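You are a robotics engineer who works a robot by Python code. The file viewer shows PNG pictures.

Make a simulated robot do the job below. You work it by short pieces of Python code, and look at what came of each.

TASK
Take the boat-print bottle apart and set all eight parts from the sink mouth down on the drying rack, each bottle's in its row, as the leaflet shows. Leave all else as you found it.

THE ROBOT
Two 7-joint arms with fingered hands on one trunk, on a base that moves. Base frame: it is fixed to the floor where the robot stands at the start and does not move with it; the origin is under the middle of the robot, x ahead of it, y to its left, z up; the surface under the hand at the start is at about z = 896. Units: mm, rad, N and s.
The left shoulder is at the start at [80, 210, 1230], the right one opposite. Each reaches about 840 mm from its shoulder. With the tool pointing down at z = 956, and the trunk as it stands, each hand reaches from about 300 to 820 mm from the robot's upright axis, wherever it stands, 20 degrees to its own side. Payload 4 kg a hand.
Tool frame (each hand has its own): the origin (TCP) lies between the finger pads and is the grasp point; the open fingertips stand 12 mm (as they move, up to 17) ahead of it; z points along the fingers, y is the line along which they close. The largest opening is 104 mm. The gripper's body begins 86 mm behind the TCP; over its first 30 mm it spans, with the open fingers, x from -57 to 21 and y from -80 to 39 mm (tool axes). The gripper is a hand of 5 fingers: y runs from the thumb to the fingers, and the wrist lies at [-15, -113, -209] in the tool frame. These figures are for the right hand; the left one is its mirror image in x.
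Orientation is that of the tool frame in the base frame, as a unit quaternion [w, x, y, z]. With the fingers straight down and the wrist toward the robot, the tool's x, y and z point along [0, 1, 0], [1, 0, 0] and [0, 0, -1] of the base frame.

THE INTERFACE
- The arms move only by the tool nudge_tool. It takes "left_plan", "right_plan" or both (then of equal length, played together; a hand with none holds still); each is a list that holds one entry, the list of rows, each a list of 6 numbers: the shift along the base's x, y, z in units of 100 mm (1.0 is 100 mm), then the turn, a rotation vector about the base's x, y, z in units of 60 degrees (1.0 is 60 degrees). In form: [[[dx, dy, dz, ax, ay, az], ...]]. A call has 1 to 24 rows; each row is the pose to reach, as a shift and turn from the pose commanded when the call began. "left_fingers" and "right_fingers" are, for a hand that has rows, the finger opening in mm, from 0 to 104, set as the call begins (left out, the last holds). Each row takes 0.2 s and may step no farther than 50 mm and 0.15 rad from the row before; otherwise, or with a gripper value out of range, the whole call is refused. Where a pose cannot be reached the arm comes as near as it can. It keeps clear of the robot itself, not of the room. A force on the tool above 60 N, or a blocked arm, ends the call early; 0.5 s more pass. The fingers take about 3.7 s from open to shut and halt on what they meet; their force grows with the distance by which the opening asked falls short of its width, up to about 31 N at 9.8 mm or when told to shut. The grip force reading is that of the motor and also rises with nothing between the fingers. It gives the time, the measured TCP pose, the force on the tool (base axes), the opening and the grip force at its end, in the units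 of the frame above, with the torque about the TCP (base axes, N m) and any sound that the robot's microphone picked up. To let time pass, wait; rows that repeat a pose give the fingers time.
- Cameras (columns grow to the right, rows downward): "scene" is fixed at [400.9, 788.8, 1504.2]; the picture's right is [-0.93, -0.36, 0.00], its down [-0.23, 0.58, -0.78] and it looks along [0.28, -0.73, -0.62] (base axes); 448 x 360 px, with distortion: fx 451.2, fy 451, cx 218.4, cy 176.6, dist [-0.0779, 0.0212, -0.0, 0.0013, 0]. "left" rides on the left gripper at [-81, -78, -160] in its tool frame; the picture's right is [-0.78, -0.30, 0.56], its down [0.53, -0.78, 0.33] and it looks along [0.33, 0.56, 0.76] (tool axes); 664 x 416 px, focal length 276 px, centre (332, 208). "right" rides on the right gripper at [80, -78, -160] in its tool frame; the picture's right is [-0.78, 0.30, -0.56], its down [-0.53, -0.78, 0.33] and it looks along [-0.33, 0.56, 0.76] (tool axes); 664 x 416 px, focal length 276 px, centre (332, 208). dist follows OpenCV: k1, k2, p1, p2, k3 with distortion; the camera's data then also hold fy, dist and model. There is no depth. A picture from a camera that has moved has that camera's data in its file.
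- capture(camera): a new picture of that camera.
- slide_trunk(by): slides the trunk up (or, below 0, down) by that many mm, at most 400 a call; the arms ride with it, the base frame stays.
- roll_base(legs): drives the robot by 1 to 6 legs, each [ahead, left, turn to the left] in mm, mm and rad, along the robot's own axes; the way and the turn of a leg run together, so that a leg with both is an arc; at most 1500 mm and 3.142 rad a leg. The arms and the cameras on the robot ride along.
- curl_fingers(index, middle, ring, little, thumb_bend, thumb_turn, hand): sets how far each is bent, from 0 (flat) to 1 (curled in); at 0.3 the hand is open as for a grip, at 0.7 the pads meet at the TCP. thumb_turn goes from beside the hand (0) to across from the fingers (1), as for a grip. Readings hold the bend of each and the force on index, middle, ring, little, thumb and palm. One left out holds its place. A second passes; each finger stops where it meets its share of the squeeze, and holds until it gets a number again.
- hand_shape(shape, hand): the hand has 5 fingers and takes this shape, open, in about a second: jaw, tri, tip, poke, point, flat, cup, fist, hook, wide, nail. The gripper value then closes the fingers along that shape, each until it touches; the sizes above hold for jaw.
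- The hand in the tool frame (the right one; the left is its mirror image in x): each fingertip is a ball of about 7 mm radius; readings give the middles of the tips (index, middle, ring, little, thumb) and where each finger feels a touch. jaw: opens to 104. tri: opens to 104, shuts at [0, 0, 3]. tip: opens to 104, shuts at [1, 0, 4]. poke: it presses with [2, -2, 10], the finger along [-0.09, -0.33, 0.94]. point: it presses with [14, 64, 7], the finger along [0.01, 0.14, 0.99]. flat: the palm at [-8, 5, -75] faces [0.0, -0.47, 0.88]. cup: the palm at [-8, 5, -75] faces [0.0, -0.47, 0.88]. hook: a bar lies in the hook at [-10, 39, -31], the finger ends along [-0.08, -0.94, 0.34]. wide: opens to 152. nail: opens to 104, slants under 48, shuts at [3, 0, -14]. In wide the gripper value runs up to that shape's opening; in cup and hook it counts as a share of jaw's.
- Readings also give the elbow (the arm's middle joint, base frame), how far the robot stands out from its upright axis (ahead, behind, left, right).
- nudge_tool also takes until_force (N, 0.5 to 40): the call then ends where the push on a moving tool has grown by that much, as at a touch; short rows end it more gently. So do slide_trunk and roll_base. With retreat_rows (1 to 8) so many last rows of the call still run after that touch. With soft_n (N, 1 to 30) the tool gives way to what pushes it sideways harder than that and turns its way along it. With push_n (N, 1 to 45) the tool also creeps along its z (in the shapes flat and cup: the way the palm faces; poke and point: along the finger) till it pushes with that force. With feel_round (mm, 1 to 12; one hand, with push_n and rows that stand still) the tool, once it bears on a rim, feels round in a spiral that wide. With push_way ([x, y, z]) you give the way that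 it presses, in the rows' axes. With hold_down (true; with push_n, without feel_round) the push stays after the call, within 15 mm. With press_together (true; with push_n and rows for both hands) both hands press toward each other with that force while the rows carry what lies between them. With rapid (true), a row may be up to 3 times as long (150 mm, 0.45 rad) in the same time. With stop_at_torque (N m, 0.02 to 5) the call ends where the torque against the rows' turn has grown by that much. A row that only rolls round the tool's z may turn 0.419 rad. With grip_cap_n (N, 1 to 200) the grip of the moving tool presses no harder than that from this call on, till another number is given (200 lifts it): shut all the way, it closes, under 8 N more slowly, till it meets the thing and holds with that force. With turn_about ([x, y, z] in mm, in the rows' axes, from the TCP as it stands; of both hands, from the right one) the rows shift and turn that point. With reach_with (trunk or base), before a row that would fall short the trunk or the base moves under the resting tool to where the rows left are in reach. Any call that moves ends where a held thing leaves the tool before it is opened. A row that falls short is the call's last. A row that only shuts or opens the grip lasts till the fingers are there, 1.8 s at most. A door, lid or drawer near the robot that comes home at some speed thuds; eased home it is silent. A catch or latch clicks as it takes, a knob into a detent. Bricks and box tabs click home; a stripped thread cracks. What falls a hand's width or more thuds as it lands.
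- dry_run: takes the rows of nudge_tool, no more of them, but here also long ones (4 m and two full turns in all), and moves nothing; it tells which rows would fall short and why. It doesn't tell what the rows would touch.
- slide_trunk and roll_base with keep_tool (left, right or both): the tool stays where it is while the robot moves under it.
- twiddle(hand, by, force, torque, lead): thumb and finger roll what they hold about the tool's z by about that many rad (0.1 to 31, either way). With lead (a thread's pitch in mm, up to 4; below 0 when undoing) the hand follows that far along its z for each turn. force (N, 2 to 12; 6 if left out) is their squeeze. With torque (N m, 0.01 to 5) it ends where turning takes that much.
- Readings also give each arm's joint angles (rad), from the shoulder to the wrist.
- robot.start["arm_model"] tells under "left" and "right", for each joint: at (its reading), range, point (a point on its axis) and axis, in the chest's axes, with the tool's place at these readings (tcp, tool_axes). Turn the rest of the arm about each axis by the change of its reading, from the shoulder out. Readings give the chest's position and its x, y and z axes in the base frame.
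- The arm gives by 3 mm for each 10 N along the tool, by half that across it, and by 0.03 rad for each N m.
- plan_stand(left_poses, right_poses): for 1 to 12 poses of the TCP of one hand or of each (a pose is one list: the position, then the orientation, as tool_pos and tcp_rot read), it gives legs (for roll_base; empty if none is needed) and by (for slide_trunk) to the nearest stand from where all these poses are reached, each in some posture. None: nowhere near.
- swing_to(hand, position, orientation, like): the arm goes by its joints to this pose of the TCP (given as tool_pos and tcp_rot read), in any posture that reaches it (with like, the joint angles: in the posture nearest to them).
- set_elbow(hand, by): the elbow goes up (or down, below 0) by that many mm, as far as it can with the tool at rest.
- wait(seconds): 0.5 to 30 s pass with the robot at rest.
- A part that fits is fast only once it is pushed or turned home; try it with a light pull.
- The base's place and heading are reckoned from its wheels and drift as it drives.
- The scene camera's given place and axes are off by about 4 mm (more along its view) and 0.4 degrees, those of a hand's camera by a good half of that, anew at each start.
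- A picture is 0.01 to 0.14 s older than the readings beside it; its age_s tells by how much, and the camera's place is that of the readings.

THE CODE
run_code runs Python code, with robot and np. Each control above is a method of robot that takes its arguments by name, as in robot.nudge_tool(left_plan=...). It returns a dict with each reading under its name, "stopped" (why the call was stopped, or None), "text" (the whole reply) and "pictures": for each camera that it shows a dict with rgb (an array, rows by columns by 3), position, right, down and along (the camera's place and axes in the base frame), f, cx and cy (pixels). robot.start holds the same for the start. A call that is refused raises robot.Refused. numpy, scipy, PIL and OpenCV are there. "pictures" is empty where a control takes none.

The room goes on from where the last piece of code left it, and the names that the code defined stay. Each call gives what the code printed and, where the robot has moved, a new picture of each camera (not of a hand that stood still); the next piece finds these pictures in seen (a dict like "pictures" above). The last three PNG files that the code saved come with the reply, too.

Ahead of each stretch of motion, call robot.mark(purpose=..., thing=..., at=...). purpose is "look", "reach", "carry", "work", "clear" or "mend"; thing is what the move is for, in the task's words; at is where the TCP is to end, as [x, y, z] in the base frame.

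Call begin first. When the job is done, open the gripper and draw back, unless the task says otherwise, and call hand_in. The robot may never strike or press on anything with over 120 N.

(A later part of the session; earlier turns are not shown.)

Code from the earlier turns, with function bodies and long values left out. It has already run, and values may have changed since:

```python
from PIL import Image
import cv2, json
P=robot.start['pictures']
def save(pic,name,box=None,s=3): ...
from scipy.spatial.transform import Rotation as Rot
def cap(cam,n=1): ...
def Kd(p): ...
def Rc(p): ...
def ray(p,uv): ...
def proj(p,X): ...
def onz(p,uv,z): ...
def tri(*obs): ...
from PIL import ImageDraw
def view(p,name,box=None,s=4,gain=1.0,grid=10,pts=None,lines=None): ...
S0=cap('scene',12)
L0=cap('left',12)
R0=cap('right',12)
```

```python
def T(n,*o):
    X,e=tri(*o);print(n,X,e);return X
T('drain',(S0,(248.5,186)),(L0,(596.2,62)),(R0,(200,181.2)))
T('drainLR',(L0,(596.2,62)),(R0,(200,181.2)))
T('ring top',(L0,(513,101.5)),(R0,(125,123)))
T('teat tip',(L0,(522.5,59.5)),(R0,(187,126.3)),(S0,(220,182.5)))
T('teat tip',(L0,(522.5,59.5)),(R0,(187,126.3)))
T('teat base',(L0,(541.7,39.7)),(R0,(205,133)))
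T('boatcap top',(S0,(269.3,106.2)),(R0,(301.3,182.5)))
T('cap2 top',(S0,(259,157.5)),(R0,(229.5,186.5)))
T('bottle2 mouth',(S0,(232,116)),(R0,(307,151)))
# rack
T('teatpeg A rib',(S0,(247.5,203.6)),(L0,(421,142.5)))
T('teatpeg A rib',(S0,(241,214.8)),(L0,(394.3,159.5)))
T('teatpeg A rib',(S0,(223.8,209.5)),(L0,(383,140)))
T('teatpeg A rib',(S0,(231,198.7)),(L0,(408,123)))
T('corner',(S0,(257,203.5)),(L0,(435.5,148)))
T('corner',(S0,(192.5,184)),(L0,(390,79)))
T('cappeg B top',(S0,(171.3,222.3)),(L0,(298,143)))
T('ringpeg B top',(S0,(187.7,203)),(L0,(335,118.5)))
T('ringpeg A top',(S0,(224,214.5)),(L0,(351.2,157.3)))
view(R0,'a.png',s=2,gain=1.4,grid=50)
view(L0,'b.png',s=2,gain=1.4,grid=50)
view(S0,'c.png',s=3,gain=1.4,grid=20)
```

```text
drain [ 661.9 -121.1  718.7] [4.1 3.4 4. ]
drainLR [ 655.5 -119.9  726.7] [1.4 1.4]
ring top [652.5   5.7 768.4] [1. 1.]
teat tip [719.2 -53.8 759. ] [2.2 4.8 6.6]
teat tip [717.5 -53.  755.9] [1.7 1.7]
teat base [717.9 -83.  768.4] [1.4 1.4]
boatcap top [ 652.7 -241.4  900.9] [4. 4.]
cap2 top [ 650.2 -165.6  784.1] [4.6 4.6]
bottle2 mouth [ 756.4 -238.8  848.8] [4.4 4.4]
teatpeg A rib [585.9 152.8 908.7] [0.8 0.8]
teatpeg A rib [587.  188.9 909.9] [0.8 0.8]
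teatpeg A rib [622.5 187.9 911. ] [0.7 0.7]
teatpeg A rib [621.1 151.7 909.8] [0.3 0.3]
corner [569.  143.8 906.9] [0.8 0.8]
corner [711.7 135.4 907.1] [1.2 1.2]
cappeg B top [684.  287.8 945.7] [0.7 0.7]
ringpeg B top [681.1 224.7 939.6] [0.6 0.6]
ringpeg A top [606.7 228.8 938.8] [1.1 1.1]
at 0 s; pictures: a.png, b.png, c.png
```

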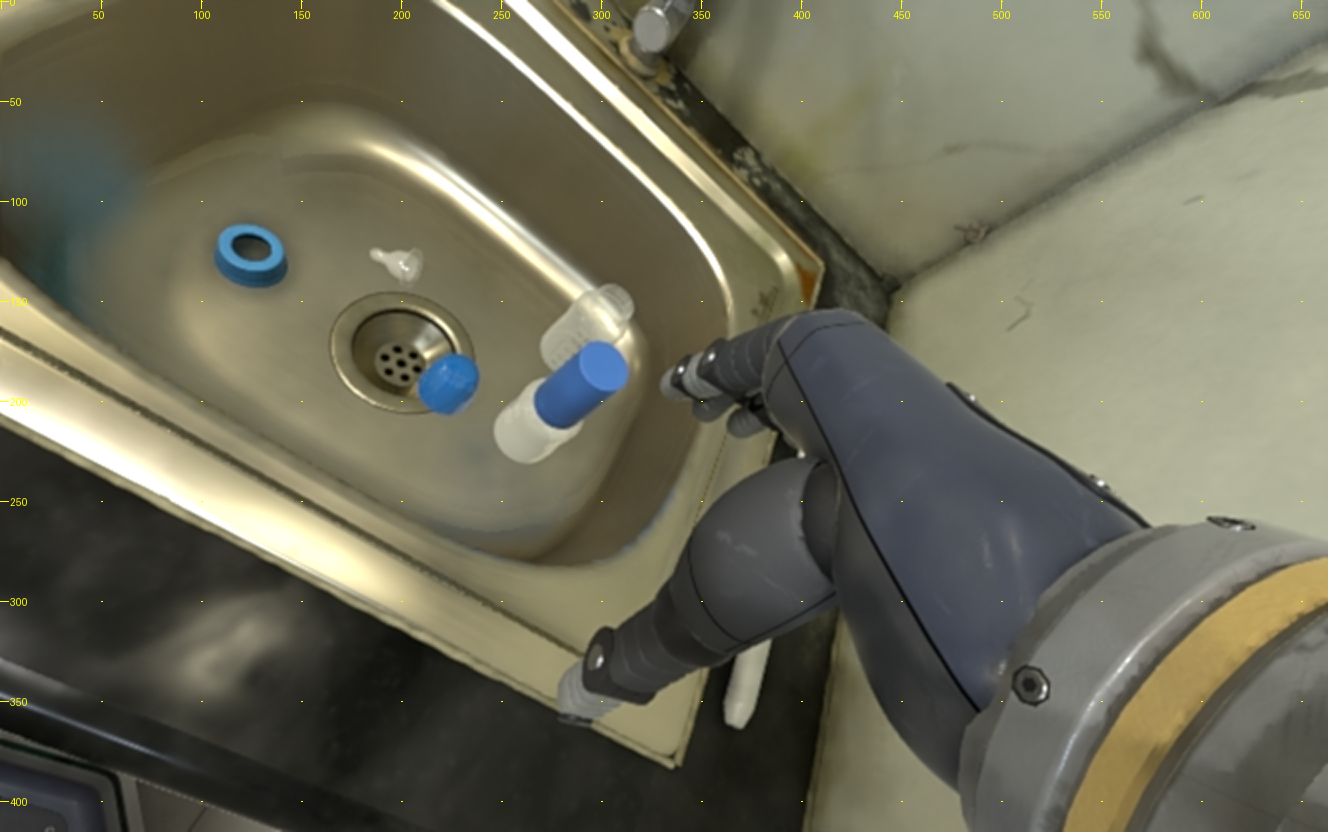

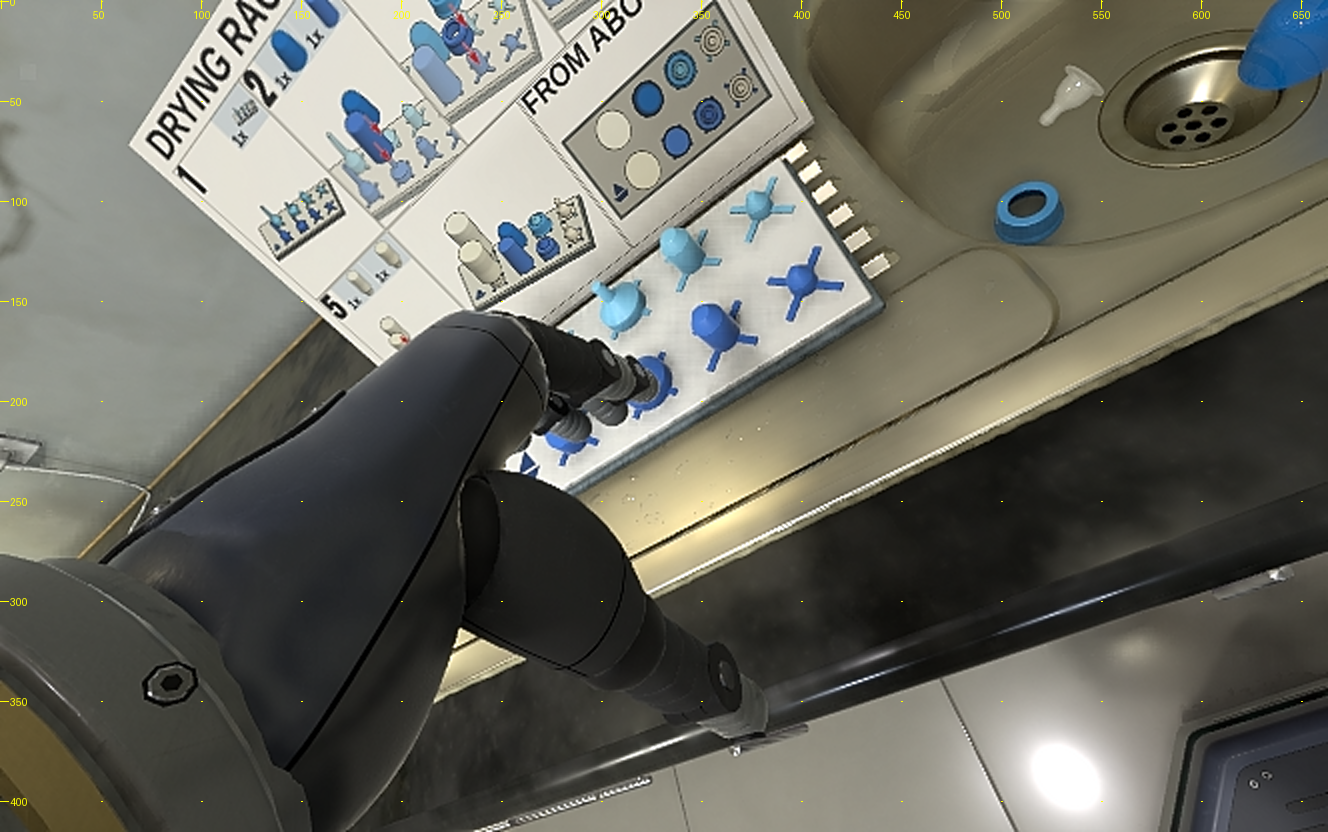

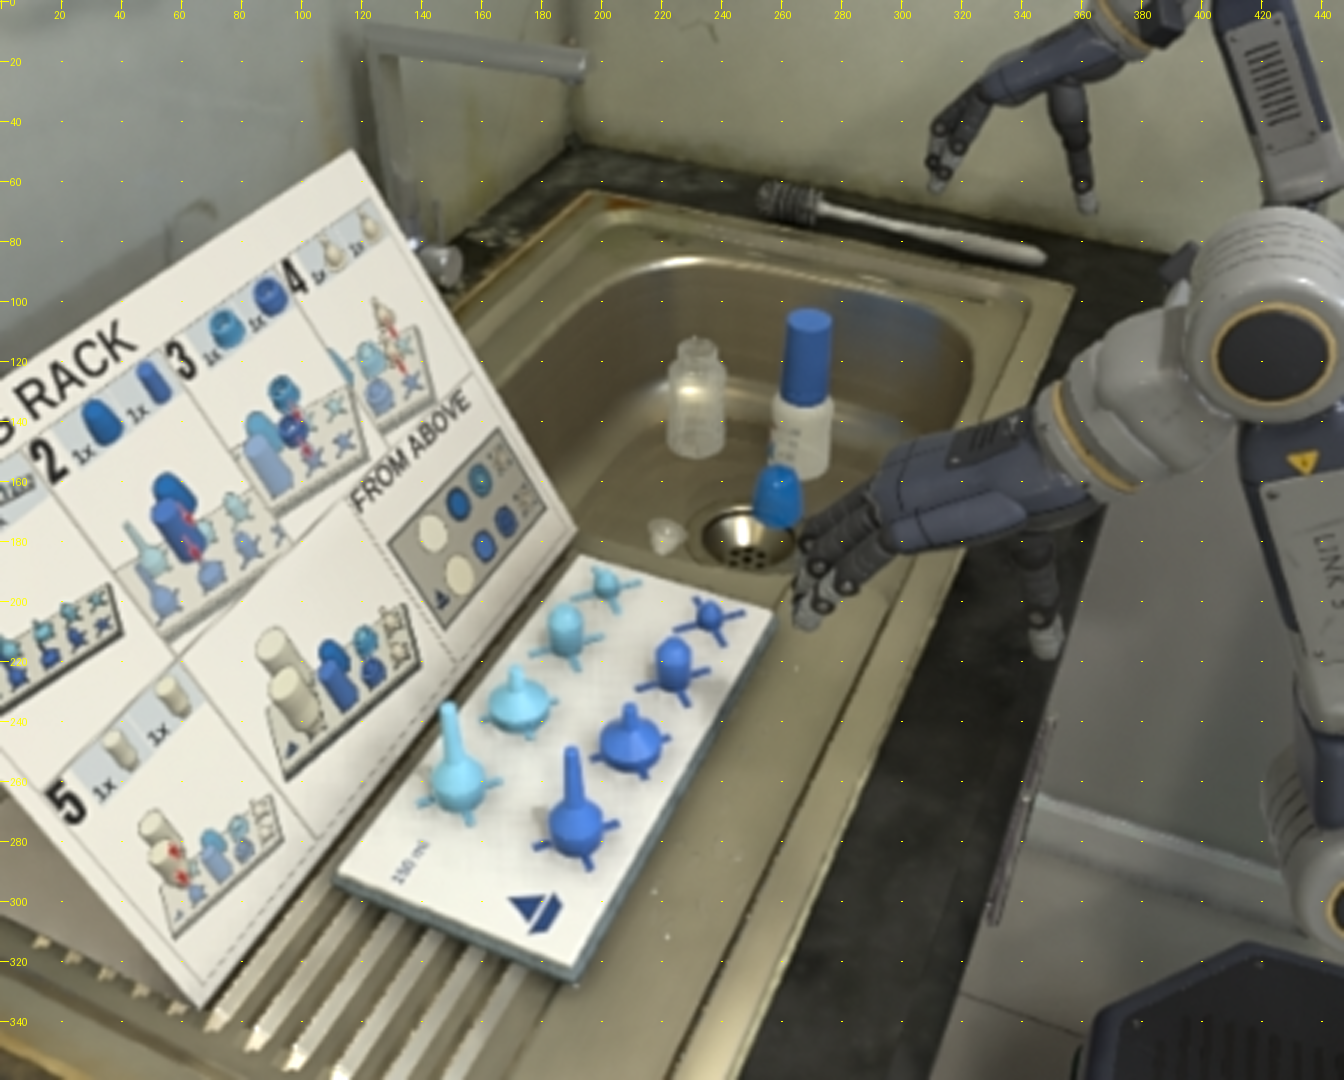

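```python
def ortho(p,z,xr=(350,1000),yr=(-550,550),res=1.0,gain=1.4,name=None,grid=50):
    xs=np.arange(xr[1],xr[0],-res);ys=np.arange(yr[1],yr[0],-res)
    Y,X=np.meshgrid(ys,xs);Pn=np.stack([X,Y,np.full_like(X,z)],-1).reshape(-1,3)
    Xc=(Pn-p['position'])@Rc(p).T
    K,d=Kd(p);x=Xc[:,0]/Xc[:,2];y=Xc[:,1]/Xc[:,2];r2=x*x+y*y
    k=1+d[0]*r2+d[1]*r2*r2
    xd=x*k+2*d[2]*x*y+d[3]*(r2+2*x*x);yd=y*k+d[2]*(r2+2*y*y)+2*d[3]*x*y
    u=(K[0,0]*xd+K[0,2]);v=(K[1,1]*yd+K[1,2]);u[Xc[:,2]<1]=-99
    im=cv2.remap(np.clip(p['rgb']*gain,0,255).astype(np.float32),u.reshape(X.shape).astype(np.float32),v.reshape(X.shape).astype(np.float32),cv2.INTER_CUBIC)
    I=Image.fromarray(np.clip(im,0,255).astype(np.uint8));D=ImageDraw.Draw(I)
    for xx in range(int(-(-xr[0]//grid)*grid),int(xr[1]),grid):
        D.text((2,(xr[1]-xx)/res-5),str(xx),fill='yellow')
        for yy in range(int(-(-yr[0]//grid)*grid),int(yr[1]),grid):
            a,b=(yr[1]-yy)/res,(xr[1]-xx)/res;D.line([a-2,b,a+2,b],fill='red');D.line([a,b-2,a,b+2],fill='red')
    for yy in range(int(-(-yr[0]//grid)*grid),int(yr[1]),grid): D.text(((yr[1]-yy)/res-8,2),str(yy),fill='yellow')
    if name:I.save(name)
    return I
ortho(S0,897,name='a.png',res=.8);ortho(R0,897,name='b.png',res=.8);ortho(L0,897,name='c.png',res=.8)
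T('leaf bottom right',(S0,(192,176)),(L0,(406,61)))
print(onz(S0,(66.5,336),899))
T('leaf 2',(S0,(14,152)),(L0,(131,43)))
T('leaf 5',(S0,(21.5,267)),(L0,(166.5,153)))
T('tapknob',(S0,(148,88)),(R0,(326,14)))
T('sink corner',(S0,(196,63.5)),(R0,(412,131)))
T('sink corner2',(S0,(357.5,95.5)),(R0,(339,384)))
T('wall corner',(S0,(190,48)),(R0,(447,146)))
```

```text
leaf bottom right [727.3 103.6 900.5] [1. 1.]
[749.6 524.9 899. ]
leaf 2 [ 874.   401.2 1126. ] [0.5 0.5]
leaf 5 [ 810.3  506.8 1012.5] [0.4 0.4]
tapknob [ 956.3 -135.8  947.5] [4.8 4.8]
sink corner [ 942.2 -414.4  901.5] [3.4 3.4]
sink corner2 [ 440.6 -380.3  908.7] [2.2 2.2]
wall corner [1021.7 -544.4  889.9] [3.7 3.7]
at 0 s; pictures: a.png, b.png, c.png
```

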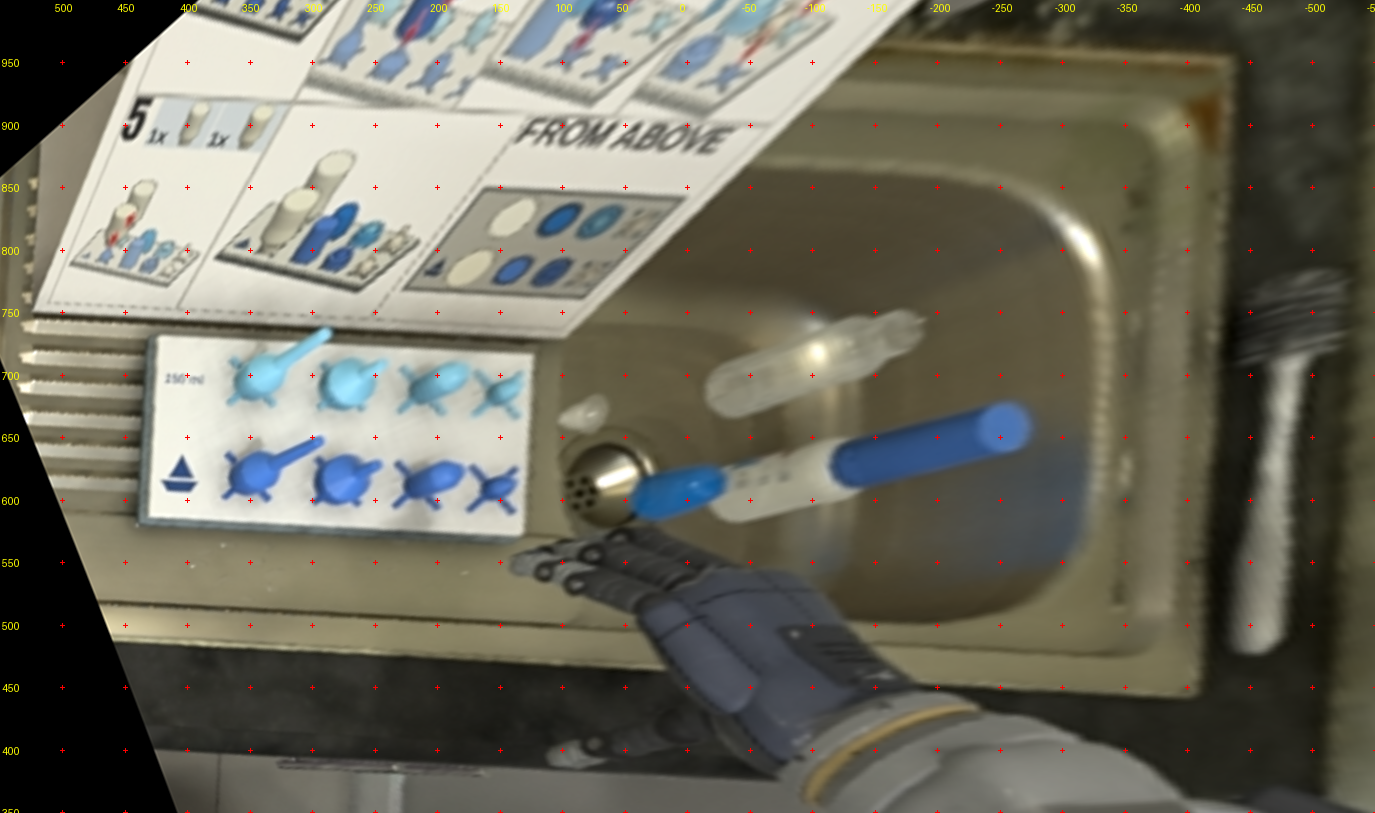

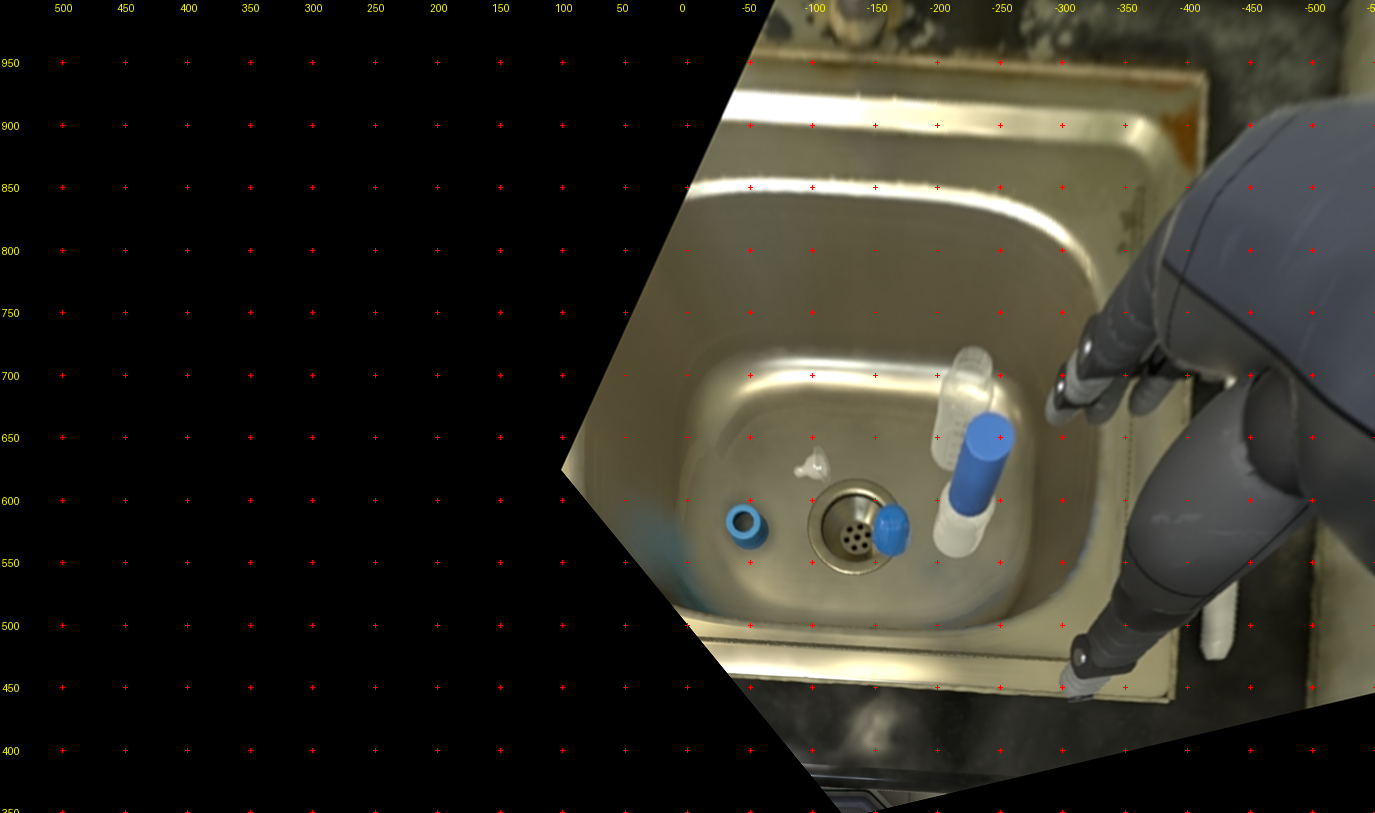

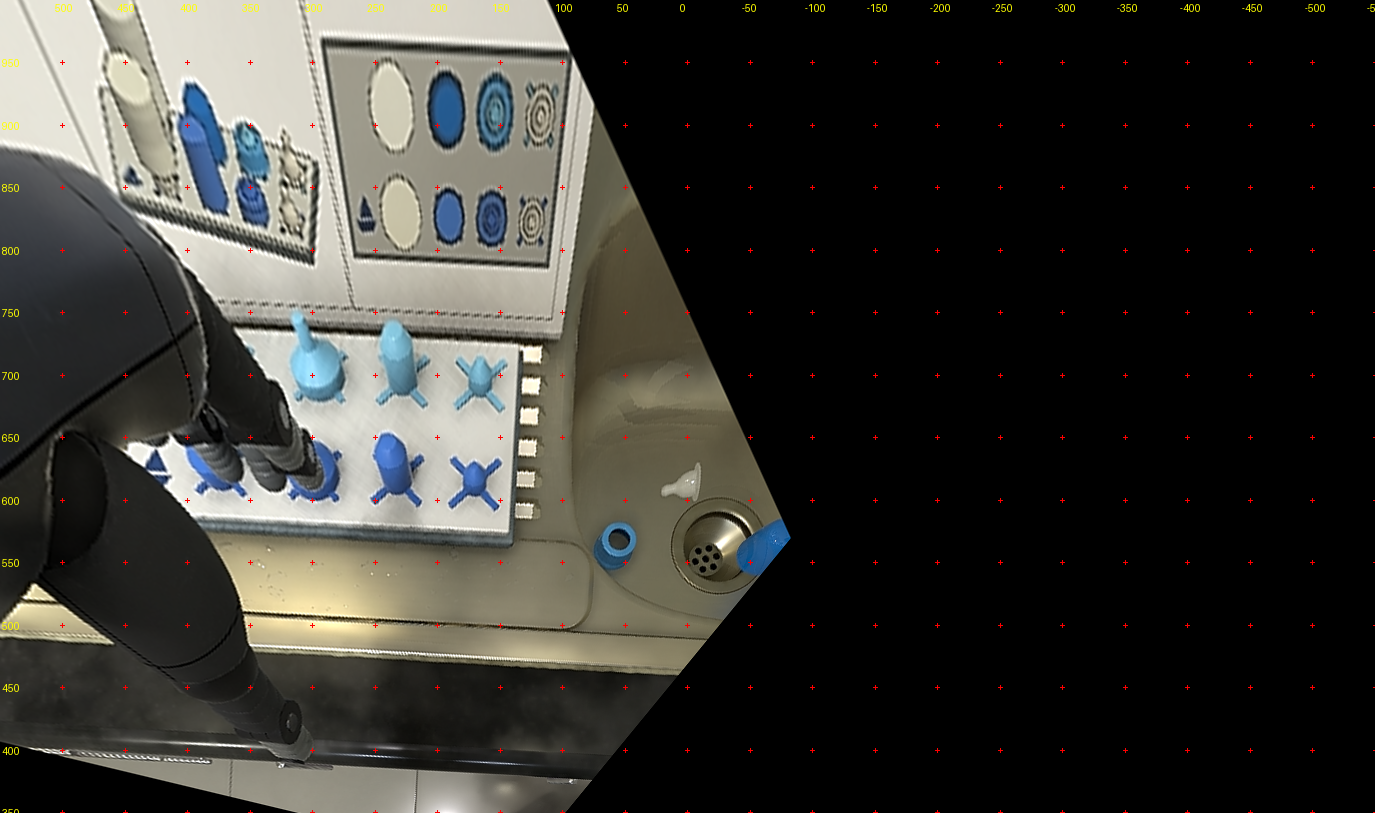

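```python
def ony(p,uv,y):
    o,v=ray(p,uv); return o+v*(y-o[1])/v[1]
for y in (-100,-140,-180): print(y,ony(S0,(193,22),y),ony(S0,(127,14),y),ony(S0,(134,70),y))
R_DOWN=Rot.from_matrix(np.array([[0,1,0],[1,0,0],[0,0,-1.]]).T)
def Rz(d):return Rot.from_euler('z',d,degrees=True)
def Rx(d):return Rot.from_euler('x',d,degrees=True)
def Ry(d):return Rot.from_euler('y',d,degrees=True)
def q2R(q):return Rot.from_quat([q[1],q[2],q[3],q[0]])
def R2q(R):
    q=R.as_quat();return [float(q[3]),float(q[0]),float(q[1]),float(q[2])]
ST=robot.start
def pose(h,st=None):
    st=st or ST;return np.array(st[h+'_tool_pos'],float),q2R(st[h+'_tcp_rot'])
def row(p0,R0,p,R): return [float(a) for a in list((np.array(p)-p0)/100)+list((R*R0.inv()).as_rotvec()/(np.pi/3))]
def dry(h,wps):
    p0,R0_=pose(h);r=robot.dry_run(**{h+'_plan':[[row(p0,R0_,p,R) for p,R in wps]]});return r
r=dry('left',[((648,-238,1000),Rz(-30)*R_DOWN),((648,-238,880),Rz(-30)*R_DOWN)]);print(r)
def PP(p,R):return [float(a) for a in p]+R2q(R)
r=robot.plan_stand(left_poses=[PP((648,-238,880),Rz(-30)*R_DOWN),PP((645,-165,775),Rz(-25)*R_DOWN),PP((718,-72,762),Rx(-25)*R_DOWN),PP((680,165,925),Rx(85)*R_DOWN),PP((690,352,1100),R_DOWN)],right_poses=[PP((745,-238,820),R_DOWN)]);print(r)
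print([m for m in dir(robot) if not m.startswith('_')])
T('base corner',(S0,(365,340)),(L0,(597,362)))
for z in (200,250,300,350): print(z,onz(S0,(365,340),z),onz(S0,(417,314),z),onz(L0,(597,362),z))
```

```text
-100 [ 805.7 -100.  1158.7] [ 972.  -100.  1157.3] [ 971.  -100.  1017.1]
-140 [ 823.9 -140.  1143.1] [ 997.7 -140.  1141.7] [ 996.6 -140.   995.2]
-180 [ 842.1 -180.  1127.6] [1023.4 -180.  1126.1] [1022.3 -180.   973.3]
{'stopped': None, 'text': 'left hand would fall short: row 1, 2 (row 1: joint 4 at its end (1 is at the shoulder); short by 8.0 mm and 0.0 rad; no clear posture reaches the last pose from here; it does with the base 100.0 mm ahead and 0.0 to the left; with reach_with the robot looks for a place from which the rows are in reach)\nleft fingertips at the last pose, as now bent (base frame): [[694.0, -272.0, 878.0], [704.0, -258.0, 877.0], [713.0, -243.0, 881.0], [718.0, -229.0, 900.0], [596.0, -208.0, 879.0]]', 'left hand would fall short': 'row 1, 2 (row 1: joint 4 at its end (1 is at the shoulder); short by 8.0 mm and 0.0 rad; no clear posture reaches the last pose from here; it does with the base 100.0 mm ahead and 0.0 to the left; with reach_with the robot looks for a place from which the rows are in reach)', 'left fingertips at the last pose, as now bent (base frame)': [[694.0, -272.0, 878.0], [704.0, -258.0, 877.0], [713.0, -243.0, 881.0], [718.0, -229.0, 900.0], [596.0, -208.0, 879.0]], 'pictures': {}}
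{'stopped': None, 'text': 'legs: [[75.0, -75.0, 0.0]]\nby: -200.0', 'legs': [[75.0, -75.0, 0.0]], 'by': -200.0, 'pictures': {}}
['Refused', 'start']
base corner [294.4 117.7 537.8] [8.1 8.1]
200 [ 246.1 -117.6  200. ] [  91.3 -279.7  200. ] [265.3  91.7 200. ]
250 [252.1 -82.8 250. ] [ 103.1 -238.7  250. ] [270.8  95.5 250. ]
300 [258.  -48.1 300. ] [ 115.  -197.7  300. ] [276.3  99.4 300. ]
350 [263.9 -13.3 350. ] [ 126.9 -156.8  350. ] [281.9 103.2 350. ]
at 0 s; pictures: scene
```

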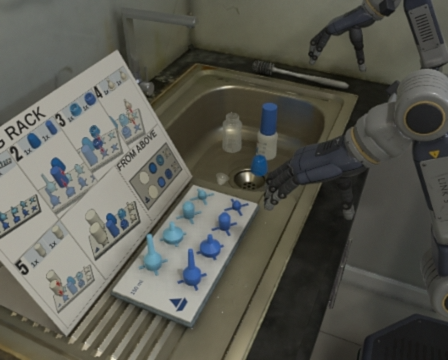

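```python
LOG=[]
def upd(r,show=True):
    global ST
    ST={**ST,**{k:v for k,v in r.items() if k!='pictures'}};LOG.append(r.get('text'))
    if show: brief(r)
    return r
STD={'stopped','text','clock','pictures','trunk travel left (down, up)','robot x, y, heading','stands out','chest position','chest axes'}
def brief(r):
    print('t',r.get('clock'),'stopped:',r.get('stopped'))
    known=set(STD)
    for h in('left','right'):
        ks=[h+'_'+k for k in('tool_pos','tcp_rot','ft_force','ft_torque','finger_gap','grip_force','shape','bend','finger forces','fingertips','joint angles','elbow')];known|=set(ks)
        if ks[0] in r: print(' ',h[0].upper(),r[ks[0]],'F',r.get(ks[2]),'T',r.get(ks[3]),'gap',r.get(ks[4]),'grip',r.get(ks[5]),'ff',r.get(ks[8]),'q',r.get(ks[10]),'elb',r.get(ks[11]))
    for k in r:
        if k not in known: print('  *',k,r[k])
robot.mark(purpose='reach',thing='bottle parts in the sink',at=[527,219,1031])
r=upd(robot.roll_base(legs=[[75,-30,0]]))
print(r['text'])
```

```text
t 1.7 stopped: None
  L [528.6, 219.2, 1031.0] F [-0.5, -0.1, 0.5] T [-0.01, -0.01, 0.03] gap 103.8 grip 0.0 ff [0.0, 0.0, 0.0, 0.0, 0.0, 0.0] q [0.36, 0.567, -0.173, 2.107, 0.223, -2.014, -0.017] elb [291.0, 231.5, 967.5]
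  R [570.5, -273.3, 1048.3] F [-0.3, -0.7, 0.1] T [0.0, -0.03, 0.01] gap 103.7 grip 0.2 ff [0.0, 0.1, 0.1, 0.0, 0.0, 0.0] q [0.377, 0.71, -0.26, 1.95, 0.264, -1.972, 0.065] elb [322.1, -310.8, 990.9]
clock: 1.7
left_tool_pos: [528.6, 219.2, 1031.0]
left_tcp_rot: [-0.001, 0.707, 0.707, -0.001]
left_ft_force: [-0.5, -0.1, 0.5]
left_ft_torque: [-0.01, -0.01, 0.03]
left_finger_gap: 103.8
left_grip_force: 0.0
left_shape: jaw
left_bend: [0.3, 0.3, 0.3, 0.3, 0.3, 0.97]
left_finger forces: [0.0, 0.0, 0.0, 0.0, 0.0, 0.0]
left_fingertips: [[-5.9, 58.6, 3.2], [11.0, 58.3, 4.1], [28.6, 59.8, -0.3], [42.4, 57.0, -18.1], [0.3, -59.2, 2.0]]
left_joint angles: [0.36, 0.567, -0.173, 2.107, 0.223, -2.014, -0.017]
left_elbow: [291.0, 231.5, 967.5]
right_tool_pos: [570.5, -273.3, 1048.3]
right_tcp_rot: [0.0, 0.707, 0.707, 0.0]
right_ft_force: [-0.3, -0.7, 0.1]
right_ft_torque: [0.0, -0.03, 0.01]
right_finger_gap: 103.7
right_grip_force: 0.2
right_shape: jaw
right_bend: [0.3, 0.3, 0.3, 0.3, 0.3, 0.97]
right_finger forces: [0.0, 0.1, 0.1, 0.0, 0.0, 0.0]
right_fingertips: [[5.9, 58.1, 3.4], [-10.6, 58.9, 4.1], [-27.7, 58.9, 0.5], [-43.6, 57.3, -18.6], [-0.6, -58.9, 2.2]]
right_joint angles: [0.377, 0.71, -0.26, 1.95, 0.264, -1.972, 0.065]
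right_elbow: [322.1, -310.8, 990.9]
trunk travel left (down, up): [-605.0, 235.0]
robot x, y, heading: [78.5, -31.1, -0.001]
stands out: [571.0, 270.0, 320.0, 336.0]
chest position: [79.5, -29.0, 1229.9]
chest axes: [[1.0, 0.0005, -0.0025], [-0.0005, 1.0, 0.0001], [0.0025, -0.0001, 1.0]]
at 2 s; pictures: scene, right, left
```

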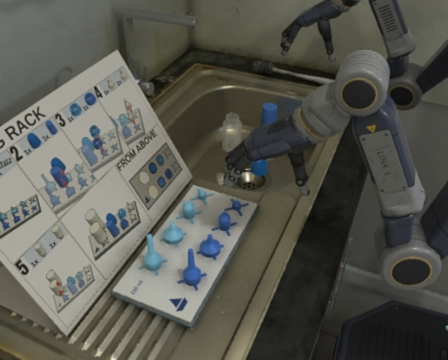

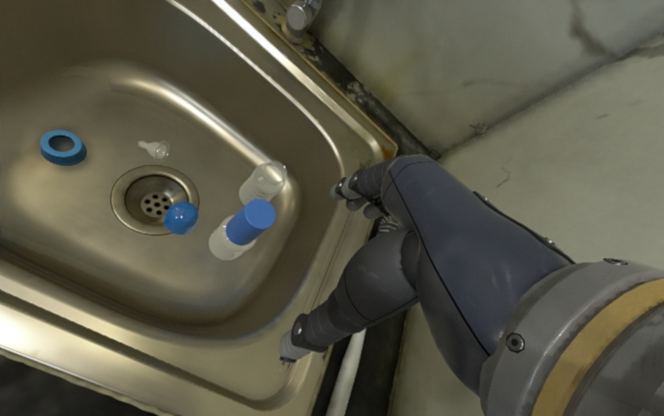

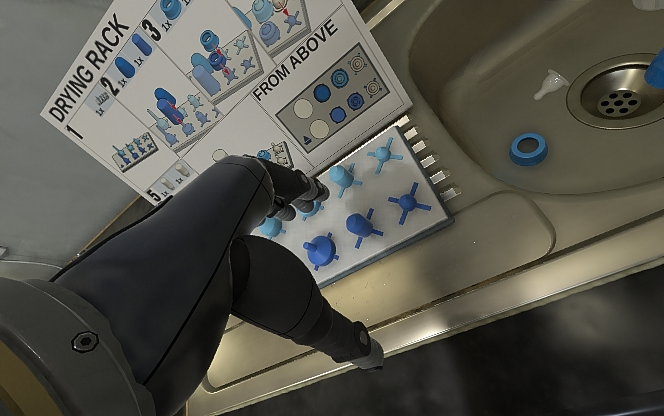

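```python
def capT(cam,n=6):
    p=cap(cam,n);p['cam']=cam
    if cam!='scene': p['tool']=pose(cam)
    p['st']=dict(ST);return p
for p,c in((S0,'scene'),(L0,'left'),(R0,'right')):
    p['cam']=c;p['st']=robot.start
    if c!='scene':p['tool']=pose(c,robot.start)
S1=capT('scene');L1=capT('left');R1=capT('right')
view(L1,'a.png',(250,115,460,295),7,1.4)
view(L1,'b.png',(495,30,664,180),8,1.6)
view(R1,'c.png',(30,115,300,270),5.5,1.4)
```

```text
at 2 s; pictures: a.png, b.png, c.png
```

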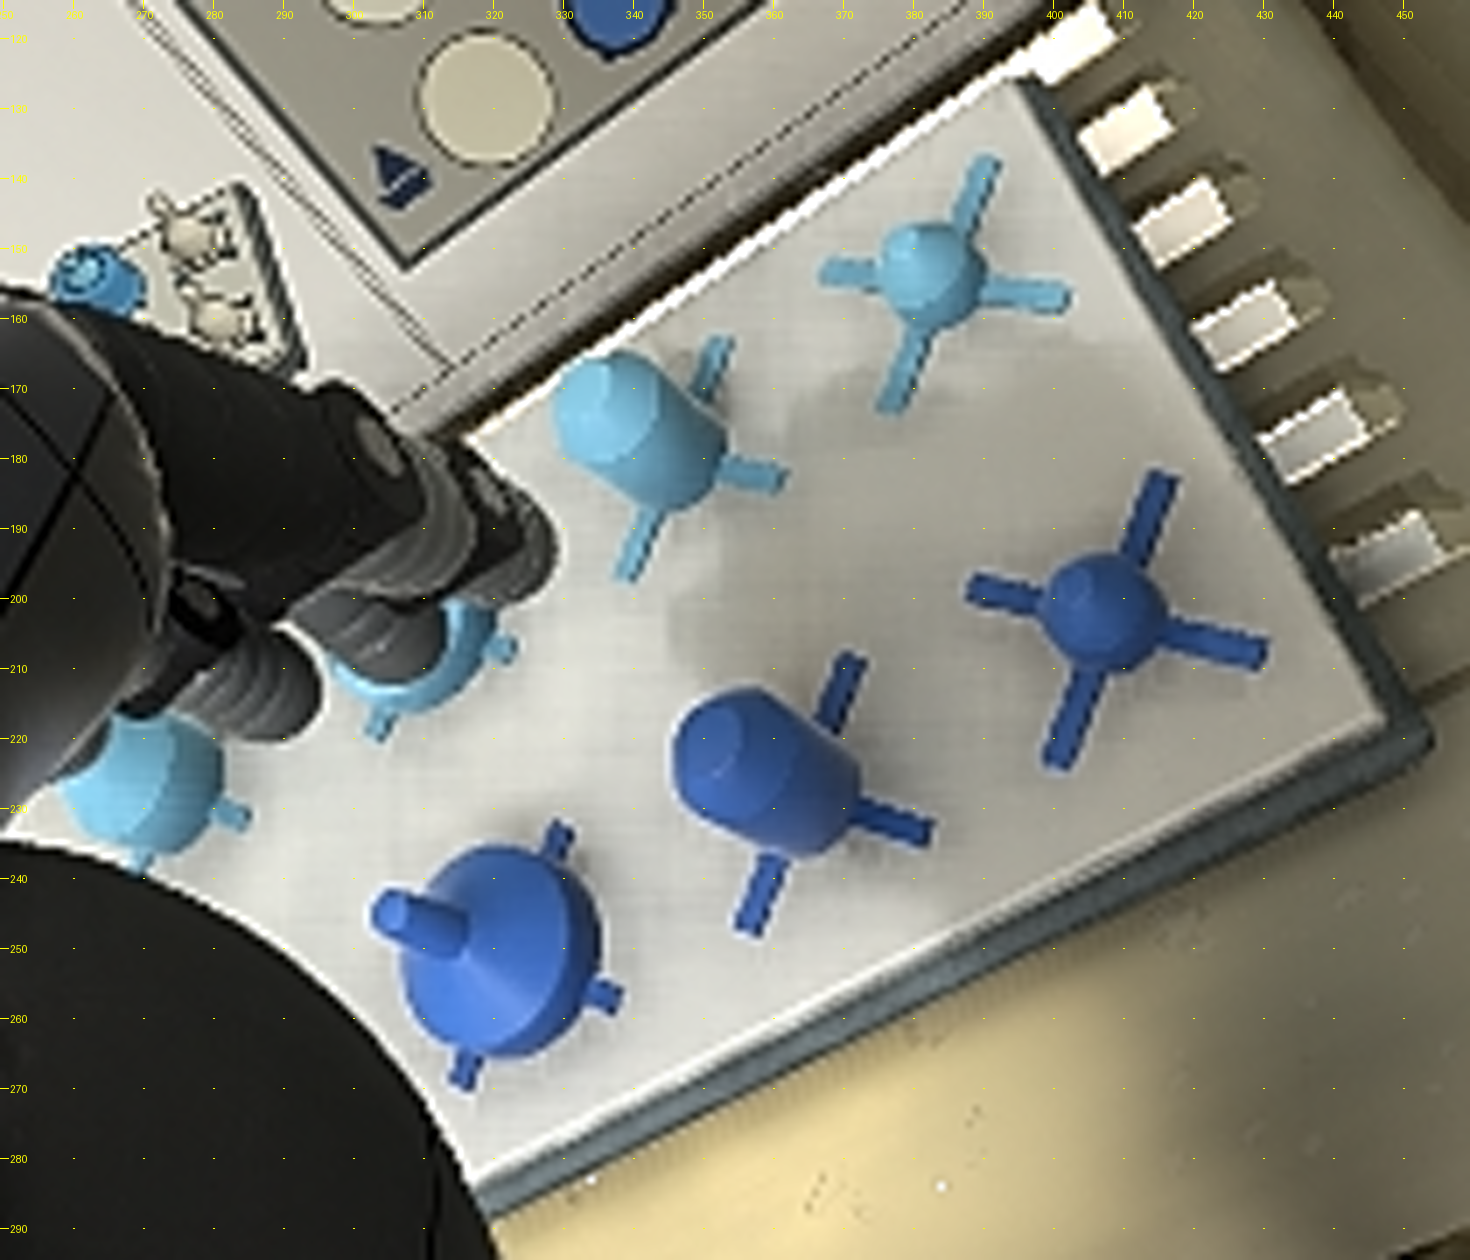

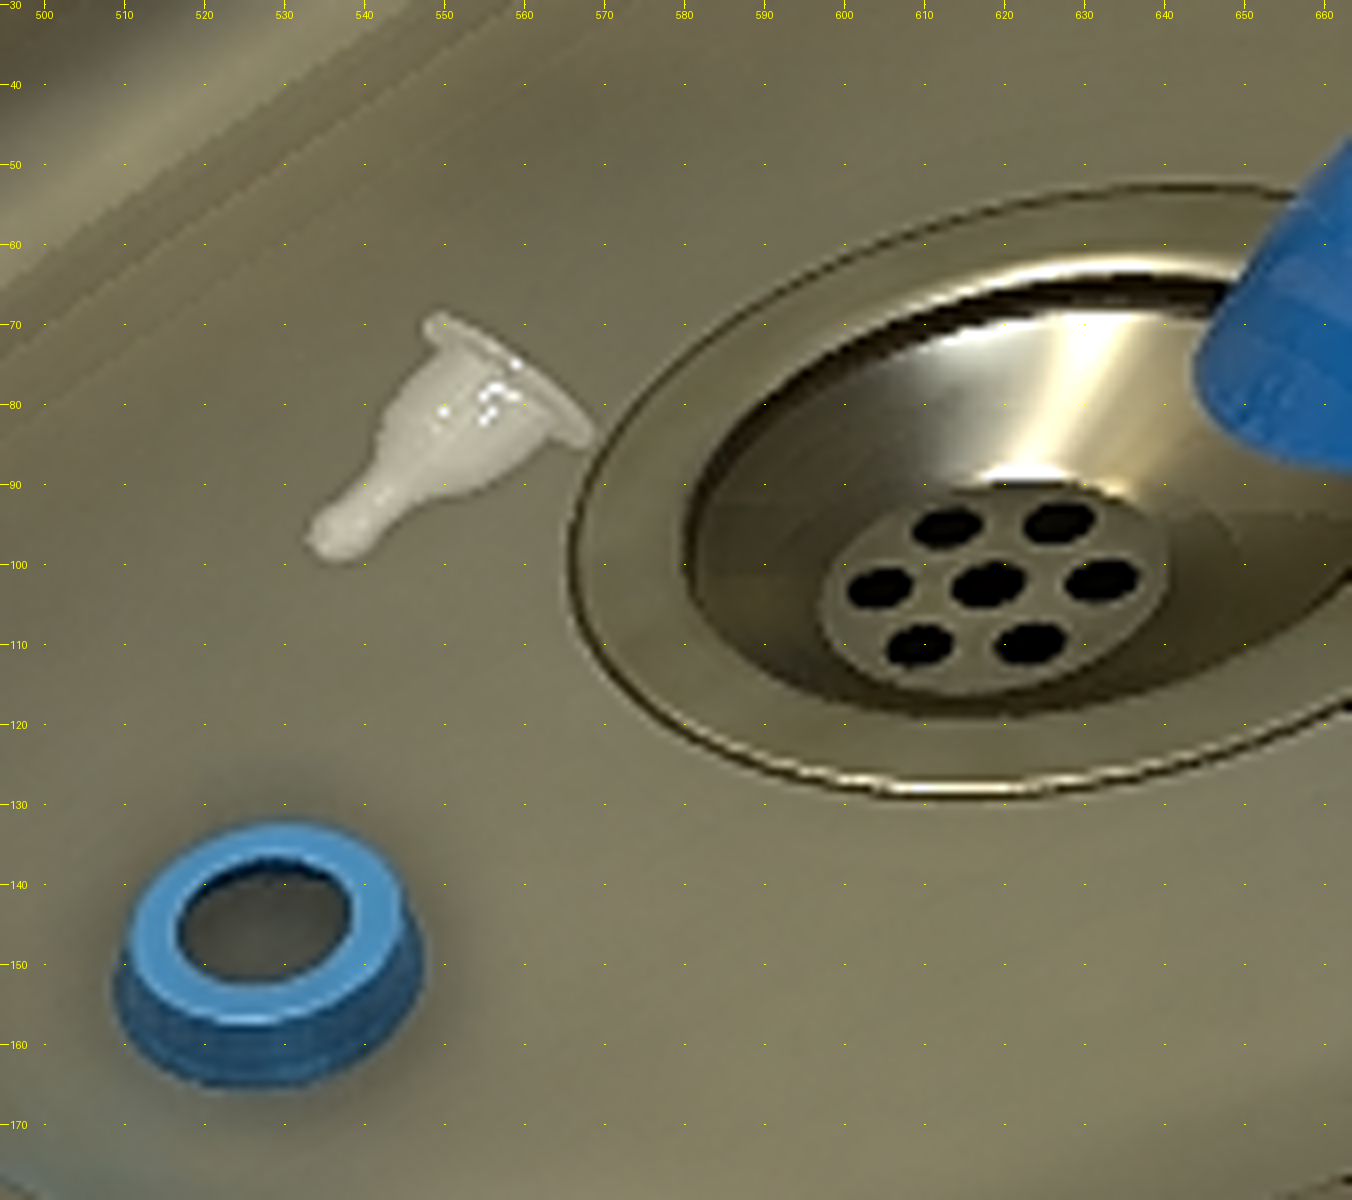

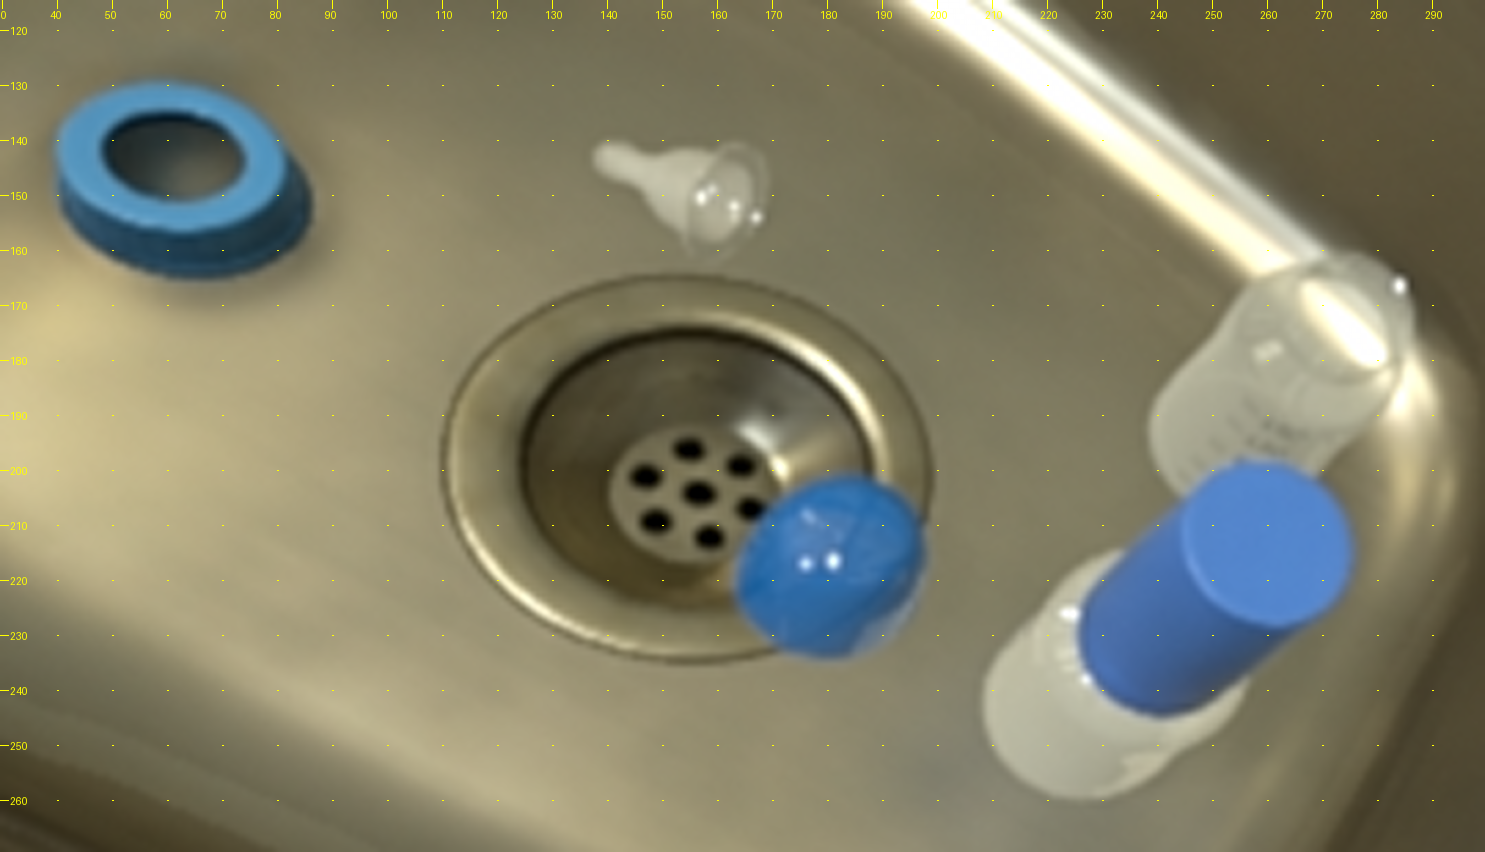

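```python
from scipy.optimize import least_squares
def tips(st,h):
    p,R=pose(h,st);return p+R.apply(np.array(st[h+'_fingertips']))
view(S0,'a.png',(255,30,375,235),6,1.8,pts=list(proj(S0,tips(S0['st'],'left')))+list(proj(S0,tips(S0['st'],'right'))))
view(S1,'b.png',(215,20,345,205),7,1.8,pts=list(proj(S1,tips(S1['st'],'left')))+list(proj(S1,tips(S1['st'],'right'))))
view(L1,'c1.png',(260,160,400,385),5,1.8,pts=list(proj(L1,tips(L1['st'],'left'))))
view(R1,'c2.png',(264,160,404,385),5,1.8,pts=list(proj(R1,tips(R1['st'],'right'))))
def hcat(names,out):
    ims=[Image.open(n) for n in names];I=Image.new('RGB',(sum(i.width for i in ims),max(i.height for i in ims)));x=0
    for i in ims:I.paste(i,(x,0));x+=i.width
    import os
    for n in names: os.remove(n)
    I.save(out)
hcat(['c1.png','c2.png'],'c.png')
H={'L0':[(596.2,62),(591.8,56),(604.4,54.5),(609,60.5),(600.6,68),(588.4,69.2),(584.1,63.2)],
'L1':[(618,102.4),(612.8,95.3),(626.8,94.7),(632.2,102),(623.2,109.8),(609.4,110),(604.4,103)],
'R0':[(200,181.2),(198.2,174.2),(206.2,177.1),(208,184),(201.8,188.2),(193.7,185.3),(191.9,178.2)],
'R1':[(156.6,204.1),(154.7,196.2),(164.2,199.1),(166,207),(158.5,212.1),(148.8,209.2),(146.9,201)],
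'S0':[(248.5,186),(244.3,183.8),(249,182.8),(253.2,184.5),(252.8,188),(244,187.3)]}
for k,v in H.items(): print(k,[tuple(onz(globals()[k],u,726)[:2].round()) for u in v])
```

```text
L0 [(np.float64(658.0), np.float64(-120.0)), (np.float64(671.0), np.float64(-124.0)), (np.float64(661.0), np.float64(-134.0)), (np.float64(648.0), np.float64(-130.0)), (np.float64(645.0), np.float64(-117.0)), (np.float64(654.0), np.float64(-107.0)), (np.float64(668.0), np.float64(-111.0))]
L1 [(np.float64(660.0), np.float64(-119.0)), (np.float64(674.0), np.float64(-123.0)), (np.float64(664.0), np.float64(-133.0)), (np.float64(650.0), np.float64(-129.0)), (np.float64(647.0), np.float64(-115.0)), (np.float64(657.0), np.float64(-106.0)), (np.float64(670.0), np.float64(-110.0))]
R0 [(np.float64(654.0), np.float64(-120.0)), (np.float64(664.0), np.float64(-111.0)), (np.float64(668.0), np.float64(-124.0)), (np.float64(658.0), np.float64(-133.0)), (np.float64(645.0), np.float64(-129.0)), (np.float64(642.0), np.float64(-116.0)), (np.float64(651.0), np.float64(-107.0))]
R1 [(np.float64(658.0), np.float64(-121.0)), (np.float64(668.0), np.float64(-111.0)), (np.float64(671.0), np.float64(-124.0)), (np.float64(661.0), np.float64(-134.0)), (np.float64(648.0), np.float64(-130.0)), (np.float64(645.0), np.float64(-117.0)), (np.float64(655.0), np.float64(-107.0))]
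S0 [(np.float64(663.0), np.float64(-111.0)), (np.float64(677.0), np.float64(-116.0)), (np.float64(666.0), np.float64(-125.0)), (np.float64(653.0), np.float64(-122.0)), (np.float64(650.0), np.float64(-108.0)), (np.float64(673.0), np.float64(-102.0))]
at 2 s; pictures: a.png, b.png, c.png
```

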